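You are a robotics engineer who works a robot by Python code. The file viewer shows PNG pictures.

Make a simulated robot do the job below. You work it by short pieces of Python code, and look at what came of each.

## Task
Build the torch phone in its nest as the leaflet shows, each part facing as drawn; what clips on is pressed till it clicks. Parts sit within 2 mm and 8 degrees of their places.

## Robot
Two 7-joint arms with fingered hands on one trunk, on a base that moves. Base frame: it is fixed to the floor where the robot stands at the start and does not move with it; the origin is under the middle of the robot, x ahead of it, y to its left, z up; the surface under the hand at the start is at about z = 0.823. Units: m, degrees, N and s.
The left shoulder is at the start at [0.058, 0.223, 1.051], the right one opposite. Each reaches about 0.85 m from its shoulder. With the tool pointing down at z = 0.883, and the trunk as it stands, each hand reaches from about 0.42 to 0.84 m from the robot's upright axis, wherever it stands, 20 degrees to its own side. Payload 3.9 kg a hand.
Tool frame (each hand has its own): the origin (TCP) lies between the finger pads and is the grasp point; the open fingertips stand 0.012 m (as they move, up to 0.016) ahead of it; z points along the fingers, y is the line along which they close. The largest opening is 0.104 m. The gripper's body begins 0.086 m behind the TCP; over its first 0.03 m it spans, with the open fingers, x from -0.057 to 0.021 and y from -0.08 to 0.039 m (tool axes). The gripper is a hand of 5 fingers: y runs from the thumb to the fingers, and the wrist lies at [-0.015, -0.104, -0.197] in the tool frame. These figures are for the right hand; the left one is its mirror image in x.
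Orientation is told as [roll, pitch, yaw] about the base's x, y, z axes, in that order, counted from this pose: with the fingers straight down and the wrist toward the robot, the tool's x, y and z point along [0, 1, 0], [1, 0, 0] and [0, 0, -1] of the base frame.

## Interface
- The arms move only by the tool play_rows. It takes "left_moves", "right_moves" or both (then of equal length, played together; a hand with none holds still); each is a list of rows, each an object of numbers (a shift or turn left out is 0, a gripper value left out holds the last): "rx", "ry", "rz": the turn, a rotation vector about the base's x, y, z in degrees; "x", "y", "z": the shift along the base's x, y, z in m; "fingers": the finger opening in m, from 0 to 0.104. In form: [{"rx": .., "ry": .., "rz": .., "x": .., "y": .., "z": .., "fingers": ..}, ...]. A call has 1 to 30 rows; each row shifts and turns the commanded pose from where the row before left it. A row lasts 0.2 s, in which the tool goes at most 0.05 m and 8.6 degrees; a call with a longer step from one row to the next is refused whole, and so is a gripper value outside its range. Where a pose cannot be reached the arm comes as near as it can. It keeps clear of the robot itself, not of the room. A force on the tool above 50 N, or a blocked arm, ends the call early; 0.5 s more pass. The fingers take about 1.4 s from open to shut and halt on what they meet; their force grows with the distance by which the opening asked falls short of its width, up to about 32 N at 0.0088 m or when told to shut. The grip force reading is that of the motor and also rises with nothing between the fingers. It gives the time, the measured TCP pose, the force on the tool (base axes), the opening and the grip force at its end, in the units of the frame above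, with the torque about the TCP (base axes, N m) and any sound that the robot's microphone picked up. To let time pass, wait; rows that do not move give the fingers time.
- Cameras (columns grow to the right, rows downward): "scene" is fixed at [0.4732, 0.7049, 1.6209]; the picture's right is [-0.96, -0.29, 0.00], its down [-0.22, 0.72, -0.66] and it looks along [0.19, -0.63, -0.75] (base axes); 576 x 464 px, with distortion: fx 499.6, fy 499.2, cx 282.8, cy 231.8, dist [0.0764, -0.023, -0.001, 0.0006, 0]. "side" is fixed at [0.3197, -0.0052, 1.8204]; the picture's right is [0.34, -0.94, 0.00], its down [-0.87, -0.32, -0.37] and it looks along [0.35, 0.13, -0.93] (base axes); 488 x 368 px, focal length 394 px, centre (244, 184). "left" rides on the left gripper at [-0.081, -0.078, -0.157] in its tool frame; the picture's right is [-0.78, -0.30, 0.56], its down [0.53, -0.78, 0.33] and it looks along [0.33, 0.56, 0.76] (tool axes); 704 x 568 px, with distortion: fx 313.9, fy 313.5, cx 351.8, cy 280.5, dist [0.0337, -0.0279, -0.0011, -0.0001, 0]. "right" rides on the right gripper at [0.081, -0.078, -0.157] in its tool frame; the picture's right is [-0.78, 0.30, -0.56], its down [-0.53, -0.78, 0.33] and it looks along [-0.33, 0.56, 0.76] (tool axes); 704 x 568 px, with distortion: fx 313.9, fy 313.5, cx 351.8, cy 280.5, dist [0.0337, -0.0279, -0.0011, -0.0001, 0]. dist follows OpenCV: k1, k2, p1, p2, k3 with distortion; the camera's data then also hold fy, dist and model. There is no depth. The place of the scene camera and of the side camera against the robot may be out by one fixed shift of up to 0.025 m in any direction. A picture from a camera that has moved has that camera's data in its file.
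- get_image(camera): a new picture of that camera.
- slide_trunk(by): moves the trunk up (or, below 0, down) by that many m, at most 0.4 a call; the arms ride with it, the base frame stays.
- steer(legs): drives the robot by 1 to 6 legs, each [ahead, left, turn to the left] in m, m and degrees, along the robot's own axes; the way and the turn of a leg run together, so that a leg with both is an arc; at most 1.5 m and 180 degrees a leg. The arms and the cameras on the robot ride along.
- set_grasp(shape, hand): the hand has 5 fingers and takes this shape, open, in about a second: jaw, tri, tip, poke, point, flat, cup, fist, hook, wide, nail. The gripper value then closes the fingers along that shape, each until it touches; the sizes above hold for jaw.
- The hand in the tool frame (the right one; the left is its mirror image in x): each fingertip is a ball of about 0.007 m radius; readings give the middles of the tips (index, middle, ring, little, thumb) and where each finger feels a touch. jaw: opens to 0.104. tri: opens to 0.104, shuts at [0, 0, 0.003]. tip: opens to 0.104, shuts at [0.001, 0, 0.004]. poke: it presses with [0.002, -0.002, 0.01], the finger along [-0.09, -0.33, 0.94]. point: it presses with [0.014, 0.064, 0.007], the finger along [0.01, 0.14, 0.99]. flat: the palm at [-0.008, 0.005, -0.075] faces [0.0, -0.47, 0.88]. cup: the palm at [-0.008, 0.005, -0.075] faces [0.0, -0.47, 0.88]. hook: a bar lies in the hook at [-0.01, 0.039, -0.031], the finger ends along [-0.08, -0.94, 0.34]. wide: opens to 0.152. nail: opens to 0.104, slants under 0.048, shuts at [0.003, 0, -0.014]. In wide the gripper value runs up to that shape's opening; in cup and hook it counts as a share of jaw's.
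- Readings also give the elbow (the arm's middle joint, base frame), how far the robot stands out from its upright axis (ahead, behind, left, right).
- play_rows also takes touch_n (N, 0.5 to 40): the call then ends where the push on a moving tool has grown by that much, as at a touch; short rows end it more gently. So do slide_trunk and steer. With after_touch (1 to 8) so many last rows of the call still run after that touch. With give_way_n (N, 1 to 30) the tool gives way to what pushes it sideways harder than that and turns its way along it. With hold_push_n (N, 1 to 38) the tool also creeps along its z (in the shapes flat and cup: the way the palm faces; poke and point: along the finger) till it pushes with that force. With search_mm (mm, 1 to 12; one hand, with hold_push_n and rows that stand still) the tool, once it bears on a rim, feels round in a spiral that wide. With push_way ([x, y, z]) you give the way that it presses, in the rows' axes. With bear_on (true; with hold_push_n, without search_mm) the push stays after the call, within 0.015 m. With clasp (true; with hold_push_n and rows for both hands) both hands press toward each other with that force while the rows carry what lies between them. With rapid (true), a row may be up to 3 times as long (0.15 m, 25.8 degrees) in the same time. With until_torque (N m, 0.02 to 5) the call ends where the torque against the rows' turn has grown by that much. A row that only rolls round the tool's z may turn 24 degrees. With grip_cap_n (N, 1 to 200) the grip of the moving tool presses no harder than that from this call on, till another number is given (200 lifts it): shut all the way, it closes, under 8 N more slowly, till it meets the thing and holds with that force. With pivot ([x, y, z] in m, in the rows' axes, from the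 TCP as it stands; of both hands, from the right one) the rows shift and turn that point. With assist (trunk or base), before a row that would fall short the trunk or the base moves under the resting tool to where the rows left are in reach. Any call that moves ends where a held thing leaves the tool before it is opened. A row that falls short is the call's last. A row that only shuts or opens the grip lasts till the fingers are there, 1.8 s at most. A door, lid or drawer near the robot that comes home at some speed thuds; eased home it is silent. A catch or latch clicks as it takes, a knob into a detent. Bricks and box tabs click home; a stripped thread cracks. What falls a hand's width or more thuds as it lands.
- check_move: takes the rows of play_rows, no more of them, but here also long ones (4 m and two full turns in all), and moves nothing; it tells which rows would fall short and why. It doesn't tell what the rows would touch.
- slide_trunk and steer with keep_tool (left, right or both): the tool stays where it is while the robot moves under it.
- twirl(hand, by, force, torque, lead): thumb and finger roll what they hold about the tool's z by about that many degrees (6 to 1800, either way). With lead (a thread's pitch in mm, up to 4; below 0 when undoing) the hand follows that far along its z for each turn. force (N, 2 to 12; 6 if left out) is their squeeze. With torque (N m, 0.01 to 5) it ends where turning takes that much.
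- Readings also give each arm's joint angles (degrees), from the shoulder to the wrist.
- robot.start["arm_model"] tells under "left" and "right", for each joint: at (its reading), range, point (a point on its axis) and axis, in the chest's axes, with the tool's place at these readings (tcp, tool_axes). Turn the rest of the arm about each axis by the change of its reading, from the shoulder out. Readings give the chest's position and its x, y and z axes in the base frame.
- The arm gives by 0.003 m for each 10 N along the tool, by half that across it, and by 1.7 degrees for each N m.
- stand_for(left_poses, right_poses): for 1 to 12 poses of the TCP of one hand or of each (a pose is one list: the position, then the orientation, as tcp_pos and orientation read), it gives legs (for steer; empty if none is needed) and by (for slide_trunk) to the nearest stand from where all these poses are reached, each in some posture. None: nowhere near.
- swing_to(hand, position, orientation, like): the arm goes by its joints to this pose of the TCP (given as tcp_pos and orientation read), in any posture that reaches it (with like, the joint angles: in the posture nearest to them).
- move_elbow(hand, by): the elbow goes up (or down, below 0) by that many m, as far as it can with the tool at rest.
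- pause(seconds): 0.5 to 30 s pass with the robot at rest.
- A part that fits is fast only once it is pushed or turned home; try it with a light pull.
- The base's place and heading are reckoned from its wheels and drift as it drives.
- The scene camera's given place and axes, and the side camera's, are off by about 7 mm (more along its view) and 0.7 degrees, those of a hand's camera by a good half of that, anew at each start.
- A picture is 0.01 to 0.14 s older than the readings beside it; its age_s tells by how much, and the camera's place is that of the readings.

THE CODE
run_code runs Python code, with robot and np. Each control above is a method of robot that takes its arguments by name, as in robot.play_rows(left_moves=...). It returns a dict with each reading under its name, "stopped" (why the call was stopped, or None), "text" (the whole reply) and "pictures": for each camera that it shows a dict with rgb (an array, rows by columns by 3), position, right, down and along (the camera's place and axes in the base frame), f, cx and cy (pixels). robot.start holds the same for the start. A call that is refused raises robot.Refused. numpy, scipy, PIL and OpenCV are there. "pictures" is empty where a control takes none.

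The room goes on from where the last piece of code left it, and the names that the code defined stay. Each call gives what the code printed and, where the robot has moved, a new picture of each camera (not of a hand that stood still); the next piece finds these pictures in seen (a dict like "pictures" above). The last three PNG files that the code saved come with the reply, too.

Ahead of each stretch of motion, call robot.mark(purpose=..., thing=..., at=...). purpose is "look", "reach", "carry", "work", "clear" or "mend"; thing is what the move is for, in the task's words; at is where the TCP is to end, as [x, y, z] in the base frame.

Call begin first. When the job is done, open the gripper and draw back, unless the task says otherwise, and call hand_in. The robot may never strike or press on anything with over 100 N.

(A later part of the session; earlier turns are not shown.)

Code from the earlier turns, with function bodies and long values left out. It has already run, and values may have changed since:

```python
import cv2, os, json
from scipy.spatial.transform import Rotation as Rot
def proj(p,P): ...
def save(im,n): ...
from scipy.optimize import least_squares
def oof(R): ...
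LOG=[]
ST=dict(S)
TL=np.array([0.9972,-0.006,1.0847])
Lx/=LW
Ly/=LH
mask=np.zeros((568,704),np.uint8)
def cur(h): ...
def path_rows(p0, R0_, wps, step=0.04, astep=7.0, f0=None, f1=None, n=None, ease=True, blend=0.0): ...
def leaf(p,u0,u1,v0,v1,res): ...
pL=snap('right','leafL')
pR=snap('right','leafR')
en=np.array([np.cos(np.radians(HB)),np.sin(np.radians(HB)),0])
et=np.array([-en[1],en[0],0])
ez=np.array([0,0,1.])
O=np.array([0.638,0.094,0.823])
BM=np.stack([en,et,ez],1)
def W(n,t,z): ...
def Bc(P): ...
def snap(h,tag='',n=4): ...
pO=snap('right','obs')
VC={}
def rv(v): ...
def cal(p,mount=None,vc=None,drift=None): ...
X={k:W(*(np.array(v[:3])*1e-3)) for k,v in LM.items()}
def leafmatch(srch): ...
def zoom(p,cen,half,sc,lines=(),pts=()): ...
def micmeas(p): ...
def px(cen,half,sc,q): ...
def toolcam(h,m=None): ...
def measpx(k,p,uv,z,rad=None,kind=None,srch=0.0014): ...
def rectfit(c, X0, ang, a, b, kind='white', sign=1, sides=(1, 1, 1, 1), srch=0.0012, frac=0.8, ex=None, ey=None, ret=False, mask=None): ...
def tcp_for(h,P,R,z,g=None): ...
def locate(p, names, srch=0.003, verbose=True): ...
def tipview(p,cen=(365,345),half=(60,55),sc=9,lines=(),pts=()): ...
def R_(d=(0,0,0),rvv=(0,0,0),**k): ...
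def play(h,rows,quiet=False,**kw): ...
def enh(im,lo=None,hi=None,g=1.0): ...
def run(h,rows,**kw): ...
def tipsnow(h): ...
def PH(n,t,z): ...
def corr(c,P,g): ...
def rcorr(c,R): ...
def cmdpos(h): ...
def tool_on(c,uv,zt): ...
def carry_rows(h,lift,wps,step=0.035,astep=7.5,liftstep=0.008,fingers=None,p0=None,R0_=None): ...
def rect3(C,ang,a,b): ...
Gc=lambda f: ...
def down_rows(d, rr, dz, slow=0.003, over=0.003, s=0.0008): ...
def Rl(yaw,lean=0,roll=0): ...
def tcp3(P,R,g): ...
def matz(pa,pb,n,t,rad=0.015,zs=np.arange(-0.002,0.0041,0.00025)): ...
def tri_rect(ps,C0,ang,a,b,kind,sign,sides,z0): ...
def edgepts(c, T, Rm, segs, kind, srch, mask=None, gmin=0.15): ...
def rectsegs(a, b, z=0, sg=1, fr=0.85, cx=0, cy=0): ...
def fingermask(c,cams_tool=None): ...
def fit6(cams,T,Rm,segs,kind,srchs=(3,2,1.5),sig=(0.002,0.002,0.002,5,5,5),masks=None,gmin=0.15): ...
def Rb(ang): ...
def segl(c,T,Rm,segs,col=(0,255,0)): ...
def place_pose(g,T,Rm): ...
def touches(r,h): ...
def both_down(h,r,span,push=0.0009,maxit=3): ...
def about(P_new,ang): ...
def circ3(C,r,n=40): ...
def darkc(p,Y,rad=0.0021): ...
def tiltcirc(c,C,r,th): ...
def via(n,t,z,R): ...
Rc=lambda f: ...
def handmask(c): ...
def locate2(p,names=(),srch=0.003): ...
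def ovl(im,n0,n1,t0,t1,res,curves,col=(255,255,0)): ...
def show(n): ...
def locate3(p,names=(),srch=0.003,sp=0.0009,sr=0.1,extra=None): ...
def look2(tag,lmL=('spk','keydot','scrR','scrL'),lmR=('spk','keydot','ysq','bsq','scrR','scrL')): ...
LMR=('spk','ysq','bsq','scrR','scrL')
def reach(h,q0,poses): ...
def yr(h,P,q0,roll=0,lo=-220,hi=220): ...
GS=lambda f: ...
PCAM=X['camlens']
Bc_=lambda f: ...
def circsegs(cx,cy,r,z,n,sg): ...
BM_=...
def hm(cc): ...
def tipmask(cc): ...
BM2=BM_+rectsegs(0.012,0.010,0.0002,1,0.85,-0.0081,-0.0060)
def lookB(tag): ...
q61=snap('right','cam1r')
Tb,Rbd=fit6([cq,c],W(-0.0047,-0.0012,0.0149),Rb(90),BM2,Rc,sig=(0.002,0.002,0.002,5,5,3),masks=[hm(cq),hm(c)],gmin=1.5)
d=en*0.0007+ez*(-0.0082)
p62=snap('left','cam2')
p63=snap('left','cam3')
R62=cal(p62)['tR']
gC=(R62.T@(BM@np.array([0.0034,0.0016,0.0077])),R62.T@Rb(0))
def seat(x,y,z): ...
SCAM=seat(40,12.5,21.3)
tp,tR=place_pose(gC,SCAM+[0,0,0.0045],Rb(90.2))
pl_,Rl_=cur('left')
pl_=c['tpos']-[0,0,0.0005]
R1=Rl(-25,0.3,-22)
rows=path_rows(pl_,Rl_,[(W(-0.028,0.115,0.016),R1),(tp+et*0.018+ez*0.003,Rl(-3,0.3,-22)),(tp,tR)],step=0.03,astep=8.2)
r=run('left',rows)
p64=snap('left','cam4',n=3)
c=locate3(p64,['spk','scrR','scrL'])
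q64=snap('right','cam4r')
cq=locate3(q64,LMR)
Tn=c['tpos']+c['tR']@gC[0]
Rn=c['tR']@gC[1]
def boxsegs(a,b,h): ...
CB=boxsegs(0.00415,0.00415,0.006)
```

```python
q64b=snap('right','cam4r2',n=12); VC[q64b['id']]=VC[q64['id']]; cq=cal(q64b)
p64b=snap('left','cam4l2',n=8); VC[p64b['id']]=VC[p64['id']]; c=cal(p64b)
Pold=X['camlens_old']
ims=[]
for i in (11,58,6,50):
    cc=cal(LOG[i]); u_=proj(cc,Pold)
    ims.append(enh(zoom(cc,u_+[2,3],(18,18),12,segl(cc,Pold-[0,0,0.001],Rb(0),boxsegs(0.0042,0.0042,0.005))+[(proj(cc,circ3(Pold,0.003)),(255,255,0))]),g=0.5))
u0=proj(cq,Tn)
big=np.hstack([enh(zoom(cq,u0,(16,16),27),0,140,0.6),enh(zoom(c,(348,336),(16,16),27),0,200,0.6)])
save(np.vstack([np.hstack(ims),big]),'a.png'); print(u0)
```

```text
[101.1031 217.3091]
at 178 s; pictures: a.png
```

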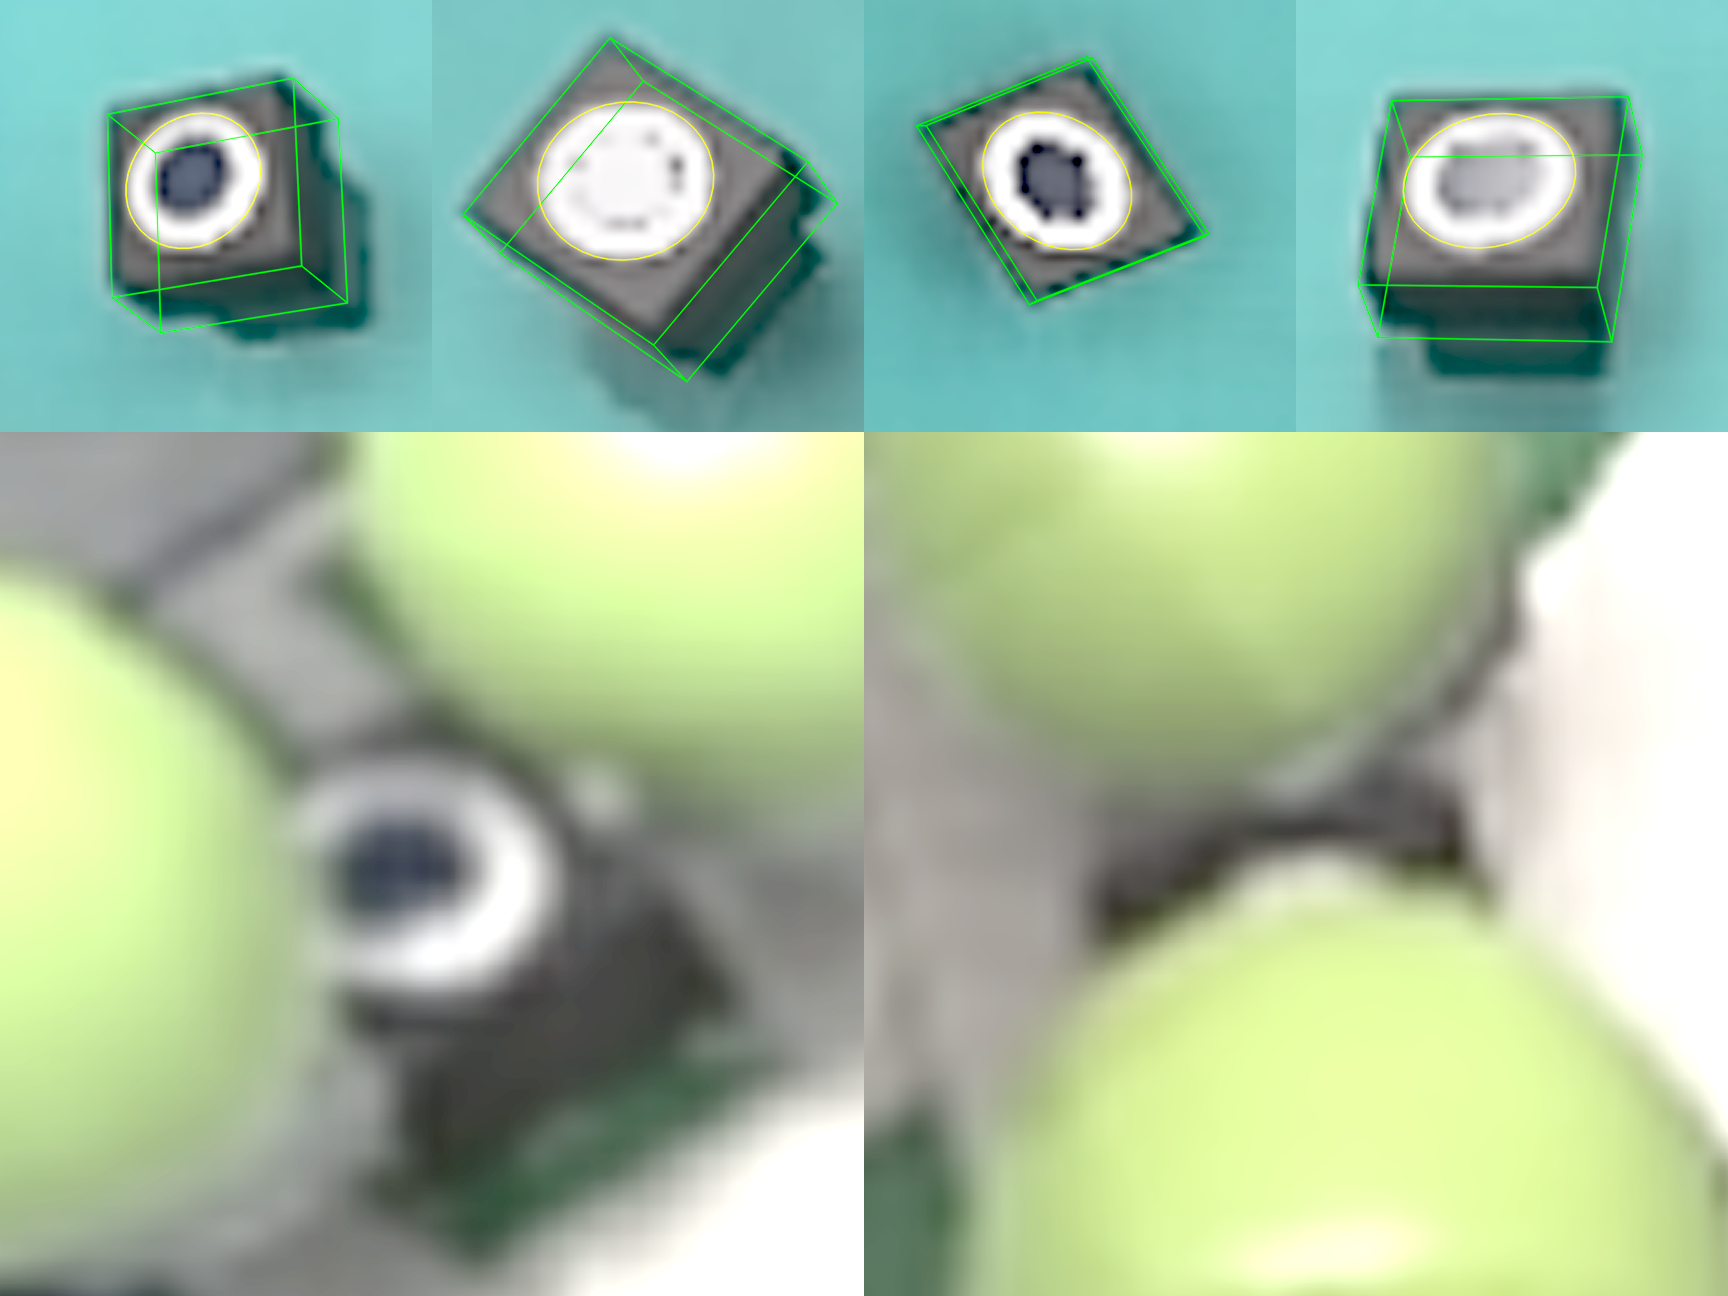

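```python
def fitpts(obs,T,Rm,sig=(0.002,0.002,0.002,6,6,6)):
    sg=np.r_[sig[:3],np.radians(sig[3:])]
    def f(x):
        T_=T+BM@x[:3]; R_m=rv(BM@x[3:])@Rm
        return np.r_[np.ravel([(proj(cc,T_+R_m@np.array(P_)*1e-3)-uv_)/s for cc,P_,uv_,s in obs]),x/sg]
    o=least_squares(f,np.zeros(6),x_scale=1e-3); x=o.x; T_=T+BM@x[:3]; R_m=rv(BM@x[3:])@Rm
    print('fitpts',(Bc(T_)*1000).round(2),Rot.from_matrix(BM.T@R_m).as_euler('xyz',degrees=True).round(1),'res',o.fun[:-6].round(1))
    return T_,R_m
zp=lambda cen,half,sc,q:np.array(cen)-half+np.array(q)/sc
# body frame = bench axes (x=n,y=t), origin lens top
obs=[(cq,(0,0,0),zp(u0,16,27,(408,440)),0.15),(cq,(4,-4,-6),zp(u0,16,27,(742,585)),0.5),(cq,(-4,-4,-6),zp(u0,16,27,(445,755)),0.5),
     (c,(4,4,-0.7),zp((348,336),16,27,(222,450)),0.5),(c,(4,-4,-0.7),zp((348,336),16,27,(585,318)),0.5)]
Tc,Rcb=fitpts(obs,Tn,Rb(0.2))
CB=[(a_-[0,0,0.0007],b_-[0,0,0.0007],s) for a_,b_,s in boxsegs(0.004,0.004,0.0053)]
def showC(c,cq,Tc,Rcb,u0):
    save(np.hstack([enh(zoom(cq,u0,(16,16),27,segl(cq,Tc,Rcb,CB)+[(proj(cq,circ3(Tc,0.003)),(255,255,0))]+segl(cq,Tb,Rbd,BM_,(255,0,0))),0,140,0.6),enh(zoom(c,(348,336),(16,16),27,segl(c,Tc,Rcb,CB)+[(proj(c,circ3(Tc,0.003)),(255,255,0))]+segl(c,Tb,Rbd,BM_,(255,0,0))),0,200,0.6)]),'a.png')
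showC(c,cq,Tc,Rcb,u0)
```

```text
fitpts [-17.31  35.83  26.54] [11.2  2.7  1.8] res [-0.3 -0.6  0.6  0.6  0.7  1.9  0.3 -0.8 -0.7  0.7]
at 178 s; pictures: a.png
```

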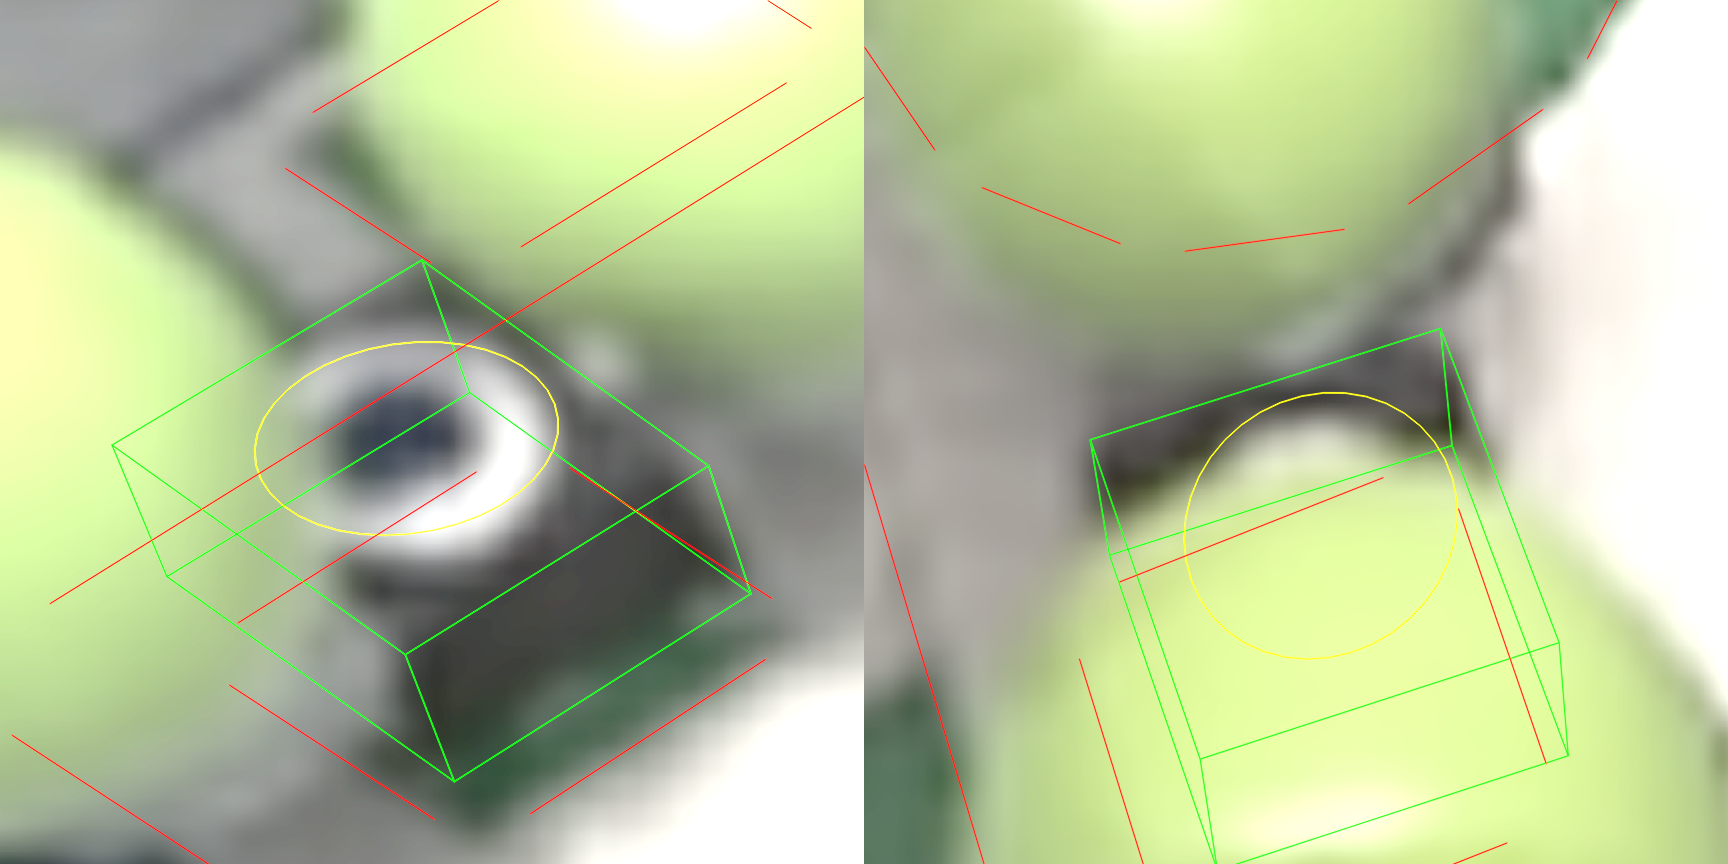

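```python
gC=(c['tR'].T@(Tc-c['tpos']),c['tR'].T@Rcb)
tp,tR=place_pose(gC,SCAM+[0,0,0.0028],rv(en*np.radians(2.5))@rv(et*np.radians(1.0))@Rb(0.8))
d=tp-c['tpos']; rr=rcorr(c,tR); print(d*1000,rr)
r=play('left',[R_(d*0.45,rr*0.45),R_(d*0.4,rr*0.4),R_(d*0.15,rr*0.15)]); print(touches(r,'left'))
p65=snap('left','cam5',n=6); c=locate3(p65,['spk','scrR','scrL']); q65=snap('right','cam5r',n=10); cq=locate3(q65,LMR)
Tc=c['tpos']+c['tR']@gC[0]; Rcb=c['tR']@gC[1]; print(Bc(Tc)*1000)
u0=proj(cq,Tc); showC(c,cq,Tc,Rcb,u0)
```

```text
[ 0.8968  0.8627 -1.8738] [-8.7158  1.523  -0.6484]
t=179.2 stopped=None
 left p=[0.6387, 0.1328, 0.8386] o=[-31.0, -2.2, -22.5] F=[-0.5, -0.5, -0.3] T=[0.0, 0.02, 0.0] gap=0.0033 gf=1.8 q=[97.7, 43.2, -98.2, 118.0, 43.8, -49.6, 102.3]
 left_touch: [[0.0013, 0.0017, -0.0082], -, -, -, [0.0025, -0.0065, -0.0081]] | left joints allow a turn about the tool's z of: [360.0, -110.0]
 bench [-14.2  36.1  15.6] tips [[-4.2, 7.1, -11.9], [-1.7, -12.1, -16.0]]
[[0.0013, 0.0017, -0.0082], None, None, None, [0.0025, -0.0065, -0.0081]]
locate3 ['spk', 'scrR'] 182 [-0.32  0.06 -0.64  0.02 -0.01 -0.  ] sd [0.07 0.17 0.22] lm res [-0.   0.   0.   0.2] tcp [-14.19  35.58  15.81]
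locate3 ['spk', 'ysq', 'bsq', 'scrR', 'scrL'] 245 [ 0.08  0.52 -0.23  0.05  0.16 -0.02] sd [0.08 0.06 0.23] lm res [ 0.1  0.1  0.1  0.   0.1 -0.1  0.3  0.2  0.2  0.4] tcp [  -0.5  -146.44   35.96]
[-16.9087  39.3821  24.2089]
at 179 s; pictures: scene, left, side, a.png
```

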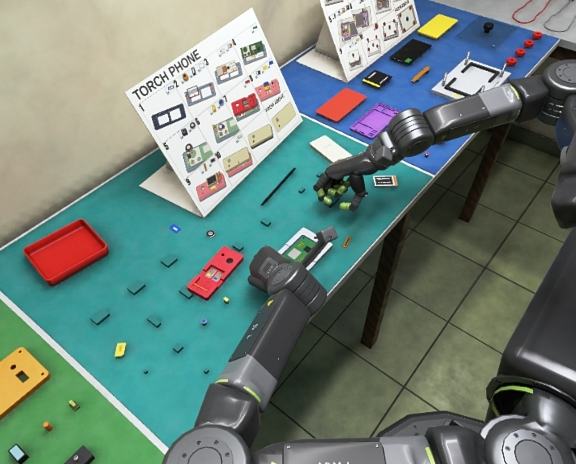

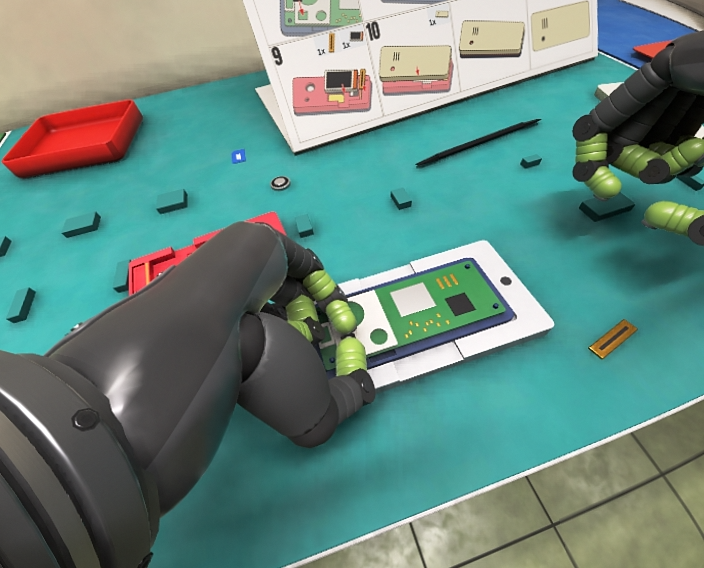

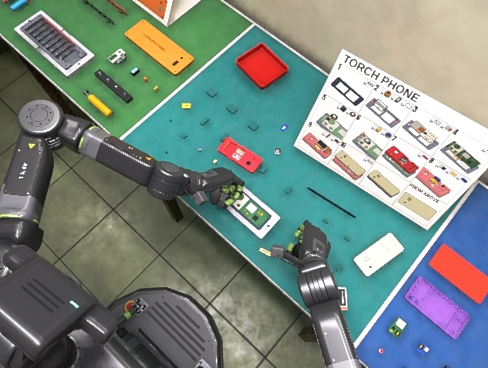

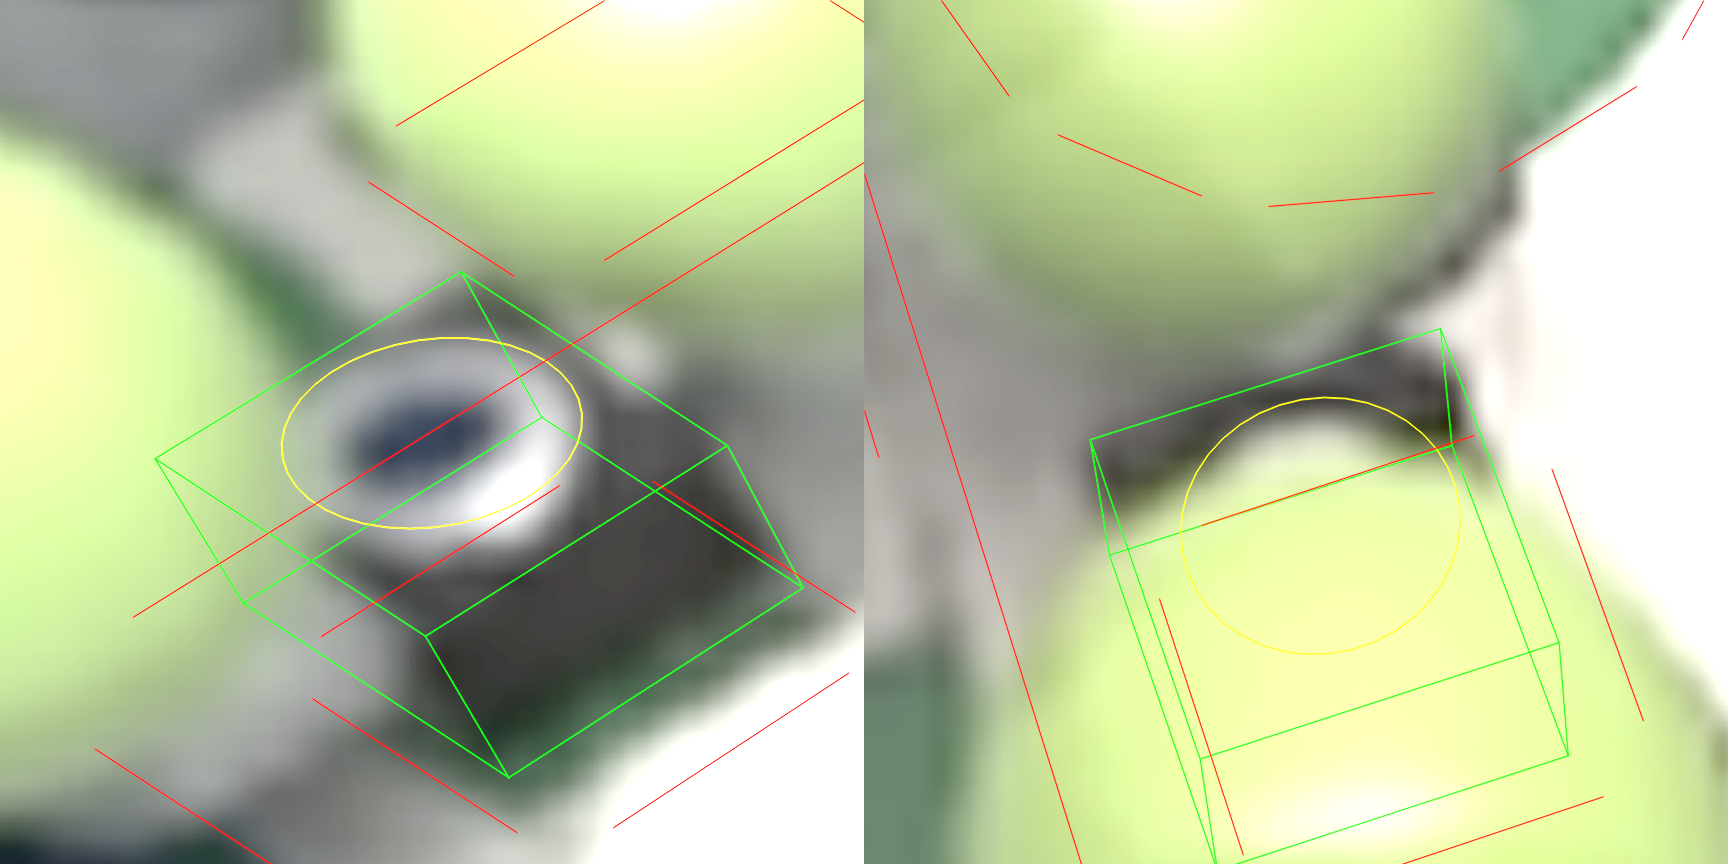

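```python
def gmask(cc):
    f=cc['rgb'].astype(int); m=((f[...,1]>f[...,2]*1.35)&(f[...,0]>f[...,2]*1.12)&(f[...,1]>f[...,0]*1.06)).astype(np.uint8)
    m=cv2.morphologyEx(m,cv2.MORPH_OPEN,np.ones((3,3),np.uint8)); return cv2.dilate(m,np.ones((7,7),np.uint8))|(cv2.dilate(mask[:,::-1].copy() if cc['cam']=='left' else mask,np.ones((9,9),np.uint8)))
BM3=[s for i,s in enumerate(BM2) if not 24<=i<32]
FL=(0.002,0.002,0.00001,0.01,0.01,3)
for cc in (cal(q61),cal(q64b),cq,cal(p64b),c):
    print(cc['tag'],end=' '); fit6([cc],Tb,Rb(90.2),BM3,Rc,sig=FL,masks=[gmask(cc)],gmin=1.5)
save(np.hstack([zoom(cq,u0+[15,5],(45,40),10,segl(cq,Tb,Rbd,BM2,(255,0,0))),zoom(c,(380,320),(45,40),10,segl(c,Tb,Rbd,BM2,(255,0,0)))]),'a.png')
```

```text
cam1r  fit [-4.42 -1.68 15.54] rot(n,t,z) [-0.   0.  90.2] pts [[23, 28, 35, 26, 3, 2, 3, 3, 4, 4, 3, 2, 2, 3, 4, 3, 2, 2, 3, 3, 2, 2, 3, 3, 16, 19, 16, 18]] med 0.13 sd [0.07 0.07 0.02 0.02 0.02 0.14]
cam4r2  fit [-4.41 -1.68 15.54] rot(n,t,z) [ 0.   0.  90.3] pts [[0, 20, 35, 23, 0, 0, 1, 3, 4, 4, 3, 2, 2, 3, 3, 0, 2, 2, 3, 3, 2, 2, 3, 3, 16, 19, 16, 18]] med 0.15 sd [0.07 0.09 0.02 0.02 0.02 0.17]
cam5r  fit [-4.76 -0.4  15.54] rot(n,t,z) [-0.   0.  89.8] pts [[0, 23, 36, 24, 0, 0, 2, 3, 4, 4, 3, 2, 2, 3, 3, 0, 2, 2, 3, 3, 2, 2, 3, 3, 16, 19, 16, 18]] med 0.13 sd [0.07 0.09 0.02 0.02 0.02 0.15]
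cam4l2  fit [-4.54 -1.73 15.54] rot(n,t,z) [ 0.  -0.  90.3] pts [[3, 16, 34, 15, 0, 0, 0, 0, 3, 3, 3, 3, 0, 0, 0, 0, 3, 3, 3, 3, 3, 3, 3, 3, 15, 22, 15, 20]] med 0.11 sd [0.06 0.05 0.02 0.02 0.02 0.16]
cam5  fit [-4.24 -0.65 14.32] rot(n,t,z) [-0. -0. 90.] pts [[1, 17, 33, 15, 0, 0, 0, 1, 3, 3, 3, 3, 0, 0, 0, 0, 3, 3, 3, 2, 3, 3, 3, 2, 15, 20, 15, 19]] med 0.1 sd [0.27 0.12 0.47 0.02 0.02 0.17]
at 179 s; pictures: a.png
```

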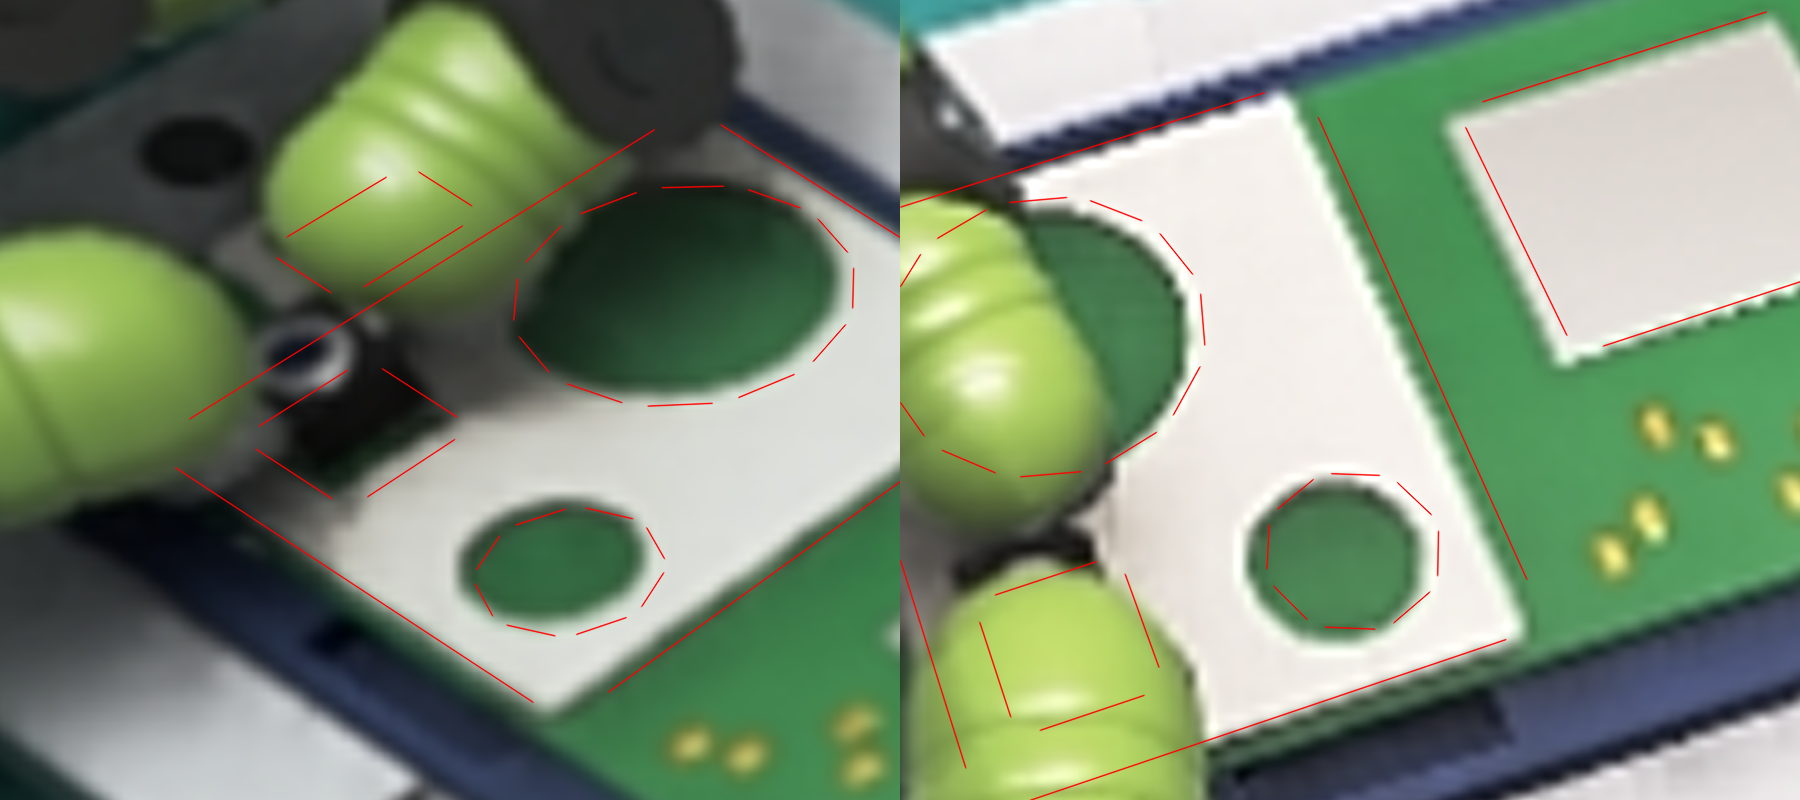

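```python
Tb,Rbd=fit6([c,cq],Tb+et*0.001,Rb(89.9),BM3,Rc,sig=(0.002,0.002,0.002,3,3,3),masks=[gmask(c),gmask(cq)],gmin=1.5)
obs=[(cq,(0,0,0),zp(u0,16,27,(422,438)),0.15),(cq,(4,-4,-6),zp(u0,16,27,(775,575)),0.7),(cq,(-4,-4,-6),zp(u0,16,27,(470,745)),0.7),(cq,(4,4,-0.7),zp(u0,16,27,(462,275)),0.5),
     (c,(4,4,-0.7),zp((348,336),16,27,(222,452)),0.5),(c,(4,-4,-0.7),zp((348,336),16,27,(585,322)),0.5)]
Tc,Rcb=fitpts(obs,Tc,Rb(0.2))
print('seat',Bc(Tb+Rbd@np.array([0.040,0.0125,0.0016]))*1000,'cube bottom',Bc(Tc-Rcb[:,2]*0.006)*1000)
T=np.array(p65['fingertips']); print([(Bc(c['tpos']+c['tR']@T[i])*1000).round(1) for i in range(5)])
save(np.hstack([enh(zoom(cq,u0,(16,16),27),0,110,0.55),enh(zoom(cq,u0,(16,16),27,segl(cq,Tc,Rcb,CB)+segl(cq,Tb,Rbd,BM_,(255,0,0))),0,110,0.55)]),'a.png')
```

```text
fit [-4.73 -0.39 15.33] rot(n,t,z) [ 0.2 -0.4 90. ] pts [[1, 17, 33, 15, 0, 0, 0, 1, 3, 3, 3, 3, 0, 0, 0, 0, 3, 3, 3, 2, 3, 3, 3, 2, 15, 21, 15, 19], [0, 23, 36, 25, 0, 0, 2, 3, 4, 4, 3, 2, 2, 3, 3, 0, 2, 2, 3, 3, 2, 2, 3, 3, 16, 19, 16, 18]] med 0.14 sd [0.07 0.05 0.13 0.34 0.29 0.17]
fitpts [-17.13  39.41  24.27] [2.6 1.6 0.1] res [-0.1 -0.8  0.8  1.1  1.1  1.9 -0.5 -0.   0.5 -0.6 -0.3  1.2]
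seat [-17.2326  39.5942  17.2788] cube bottom [-17.2923  39.6836  18.2831]
[array([-7.6, 38.1, 28.4]), array([-19.9,  68.9,  55.1]), array([-22.5,  87.6,  53.4]), array([-22.5,  99.5,  52.6]), array([-26.8,  42.4,  29.9])]
at 179 s; pictures: a.png
```

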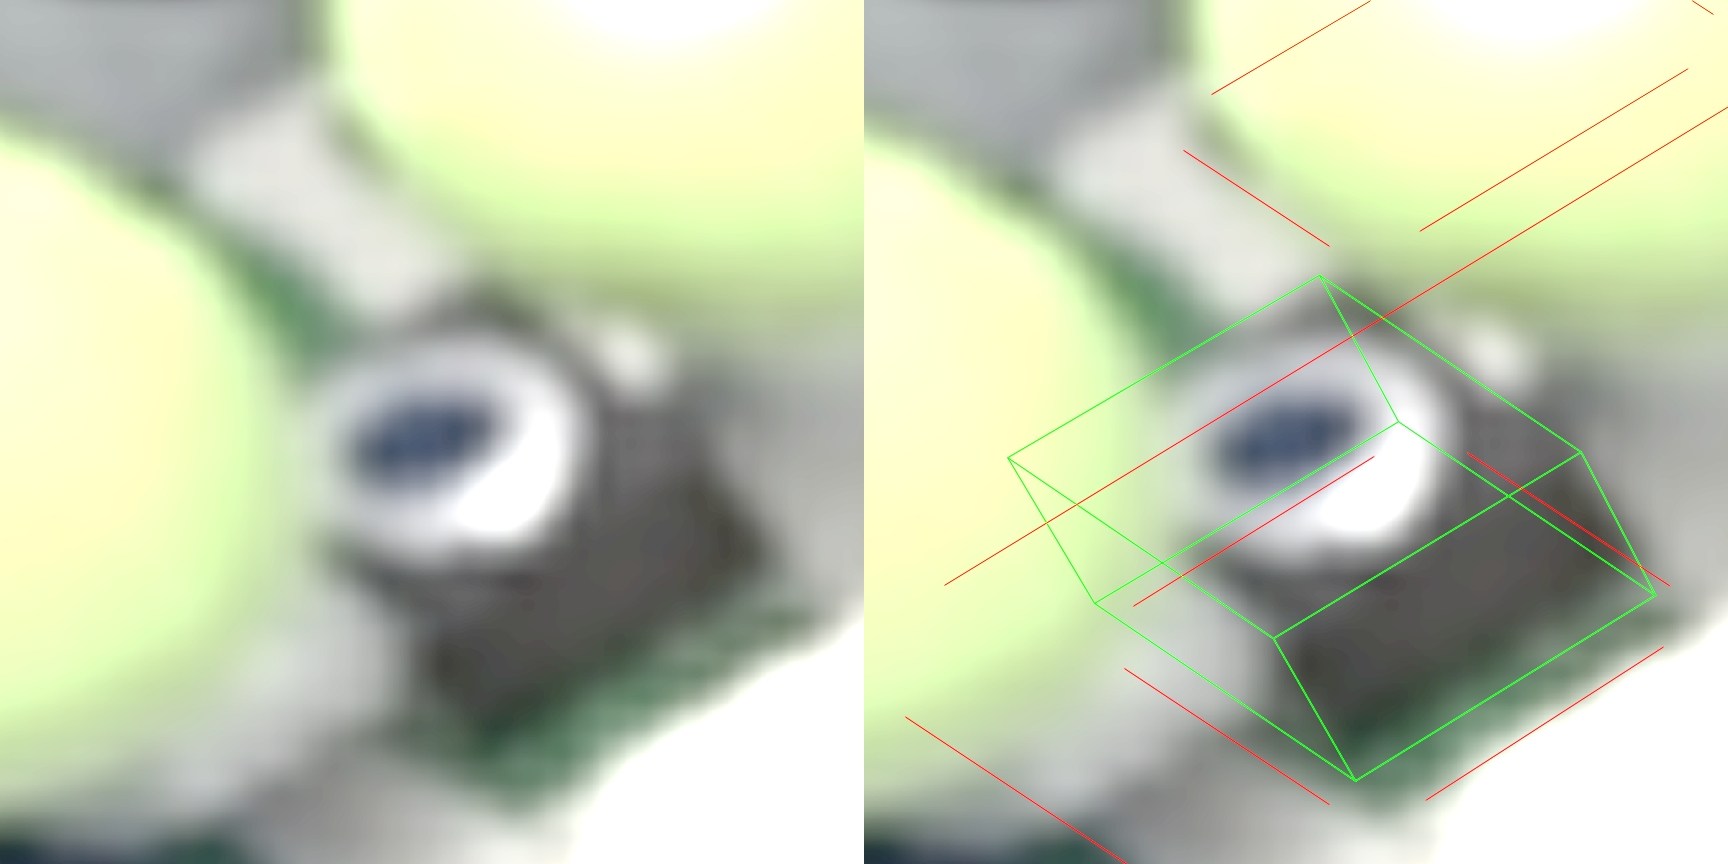

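```python
gC=(c['tR'].T@(Tc-c['tpos']),c['tR'].T@Rcb)
r=play('left',[R_([0,0,-0.0006])]*6,touch_n=1.8); print(touches(r,'left'))
p66=snap('left','cam6',n=6); c=locate3(p66,['spk','scrR','scrL']); q66=snap('right','cam6r',n=10); cq=locate3(q66,LMR)
Tb,Rbd=fit6([c,cq],Tb,Rb(89.9),BM3,Rc,sig=(0.002,0.002,0.002,3,3,3),masks=[gmask(c),gmask(cq)],gmin=1.5)
Tc=c['tpos']+c['tR']@gC[0]; Rcb=c['tR']@gC[1]
print('seat',Bc(Tb+Rbd@np.array([0.040,0.0125,0.0016]))*1000,'cube bottom',Bc(Tc-Rcb[:,2]*0.006)*1000)
save(np.hstack([enh(zoom(cq,u0,(16,16),27),0,110,0.55),enh(zoom(cq,u0,(16,16),27,segl(cq,Tc,Rcb,CB)+segl(cq,Tb,Rbd,BM_,(255,0,0))),0,110,0.55)]),'a.png')
```

```text
t=181.3 stopped=stopped in row 6 (left hand): the force on the tool changed by as much as was asked; the commanded pose now lies on the row's line, as far along as the tool got
 left p=[0.6376, 0.1331, 0.8366] o=[-30.9, -2.0, -22.5] F=[-0.3, -0.6, 0.5] T=[-0.01, 0.05, 0.03] gap=0.0033 gf=2.3 q=[97.3, 43.2, -98.2, 118.0, 43.4, -49.6, 102.4]
 left_touch: [[0.0013, 0.0019, -0.0084], -, -, -, [0.0011, -0.0069, -0.0073]] | left joints allow a turn about the tool's z of: [360.0, -110.0] | heard: snap | stopped in row 6 (left hand): the force on the tool changed by as much as was asked; the commanded pose now lies on the row's line, as far along as the tool got
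 bench [-15.3  36.   13.6] tips [[-3.8, 6.6, -14.9], [-1.7, -12.1, -16.0]]
[[0.0013, 0.0019, -0.0084], None, None, None, [0.0011, -0.0069, -0.0073]]
locate3 ['spk', 'scrR'] 181 [-0.41 -0.4  -0.56  0.    0.01  0.01] sd [0.07 0.17 0.22] lm res [-0.   0.  -0.   0.3] tcp [-14.92  35.6   12.99]
locate3 ['spk', 'ysq', 'bsq', 'scrR', 'scrL'] 238 [ 0.12  0.43 -0.19  0.05  0.17 -0.02] sd [0.08 0.06 0.23] lm res [ 0.1 -0.   0.1  0.   0.2 -0.1  0.4  0.3  0.1  0.5] tcp [  -0.52 -146.52   35.9 ]
 fit [-5.52 -0.22 15.4 ] rot(n,t,z) [-0.2 -0.4 90.1] pts [[4, 17, 34, 17, 0, 0, 0, 0, 3, 3, 3, 3, 0, 0, 0, 0, 3, 3, 3, 3, 3, 3, 3, 2, 15, 21, 15, 20], [0, 19, 36, 23, 0, 0, 1, 3, 4, 4, 3, 2, 2, 3, 0, 0, 2, 2, 3, 3, 2, 2, 3, 3, 16, 19, 16, 18]] med 0.15 sd [0.07 0.05 0.13 0.39 0.32 0.18]
seat [-18.1214  39.7348  17.2297] cube bottom [-18.017   39.6983  15.4734]
at 181 s; pictures: scene, left, side, a.png
```

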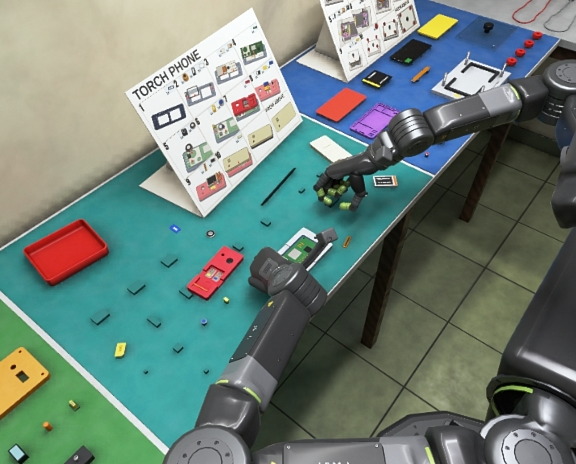

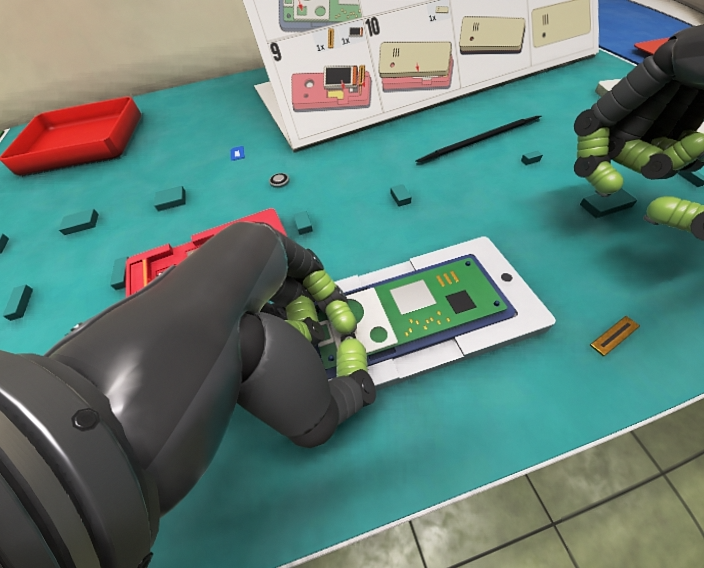

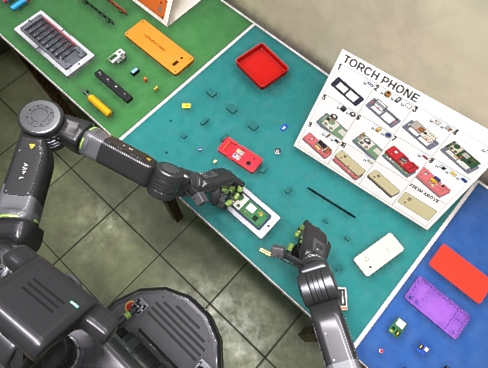

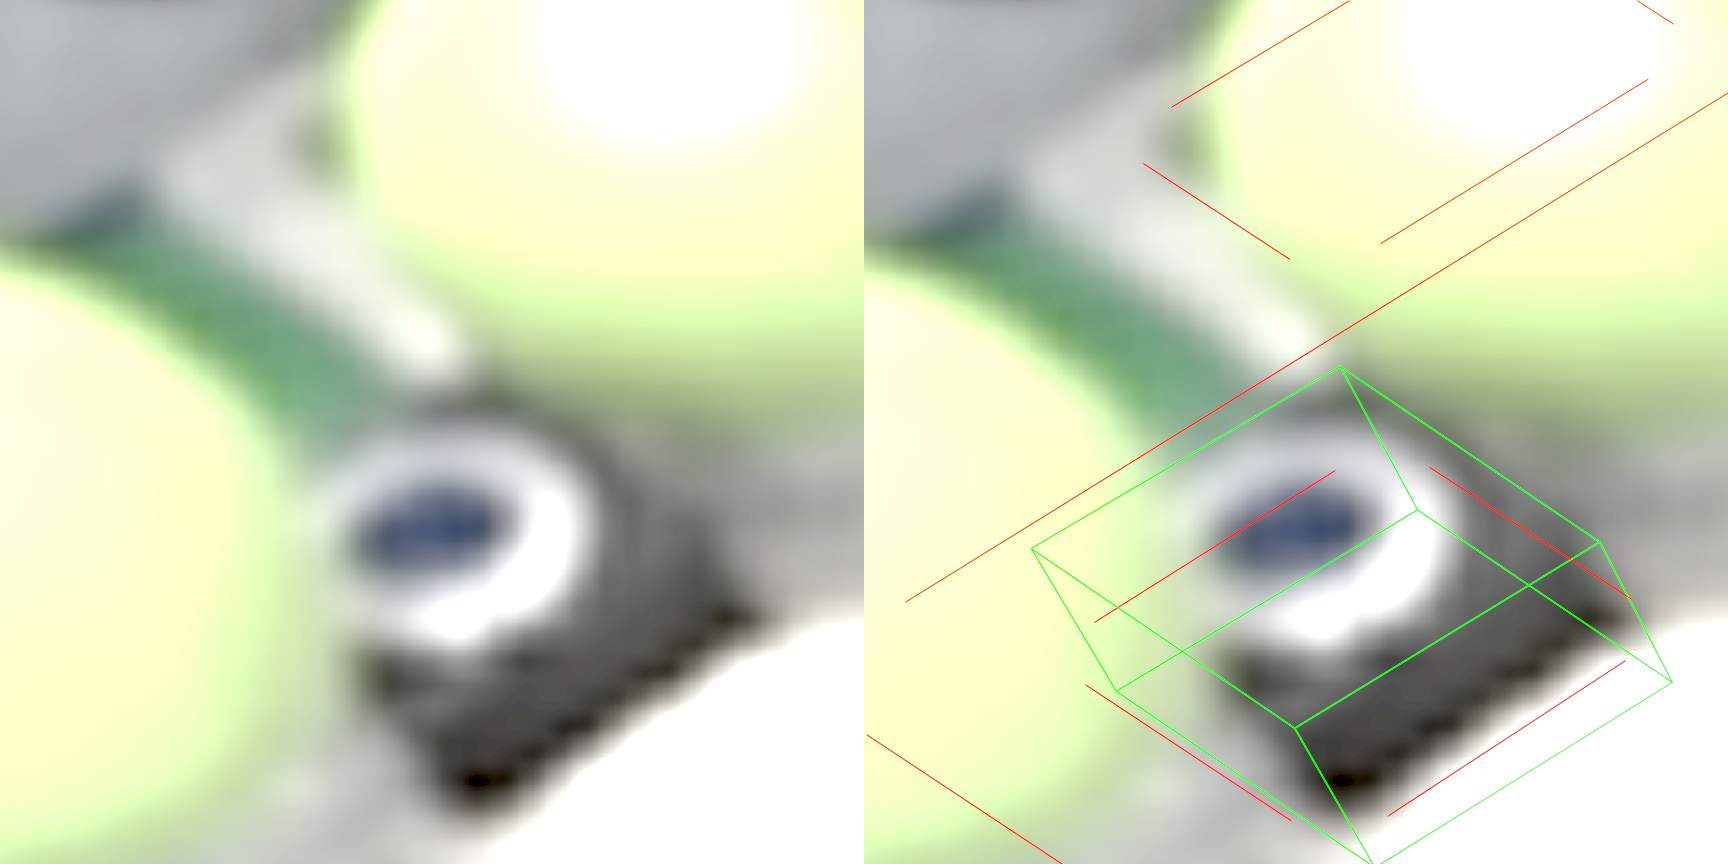

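```python
print([k for k in ST if 'heard' in k or 'sound' in k], ST.get('heard'))
def bestleaf(u,v,k=6):
    P_=TL+Lx*u+Ly*v; cand=[]
    for p in LOG+[pL,pR,pO]:
        cc=p
        try:
            if p.get('cam'): cc=cal(p)
        except Exception: pass
        u_=proj(cc,P_)
        if 25<u_[0]<680 and 25<u_[1]<543:
            a=np.linalg.norm(proj(cc,P_+Lx*0.001)-u_)*np.linalg.norm(proj(cc,P_+Ly*0.001)-u_)
            px_=cc['rgb'][int(u_[1])-20:int(u_[1])+20,int(u_[0])-20:int(u_[0])+20].mean()
            if px_>110: cand.append((round(a**0.5,2),p.get('id'),p.get('tag'),cc))
    cand.sort(key=lambda x:-x[0]); return cand[:k]
cand=bestleaf(0.26,0.085,12); print([c_[:3] for c_ in cand])
save(np.vstack([leaf(c_[3],0.10,0.42,0.035,0.125,0.00018) for c_ in cand[:3]]),'a.png')
```

```text
['heard'] snap
[(np.float64(1.55), 3, 'leafR'), (np.float64(1.55), 3, 'leafR'), (np.float64(1.35), 4, 'obs'), (np.float64(1.35), 22, 'win1'), (np.float64(1.35), 25, 'win3'), (np.float64(1.35), 26, 'x'), (np.float64(1.35), 32, 'win8'), (np.float64(1.35), 41, 'win15'), (np.float64(1.35), 43, 'win16'), (np.float64(1.35), 51, 'mic3'), (np.float64(1.35), 56, 'mic7'), (np.float64(1.35), 72, 'disp3r')]
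at 181 s; pictures: a.png
```

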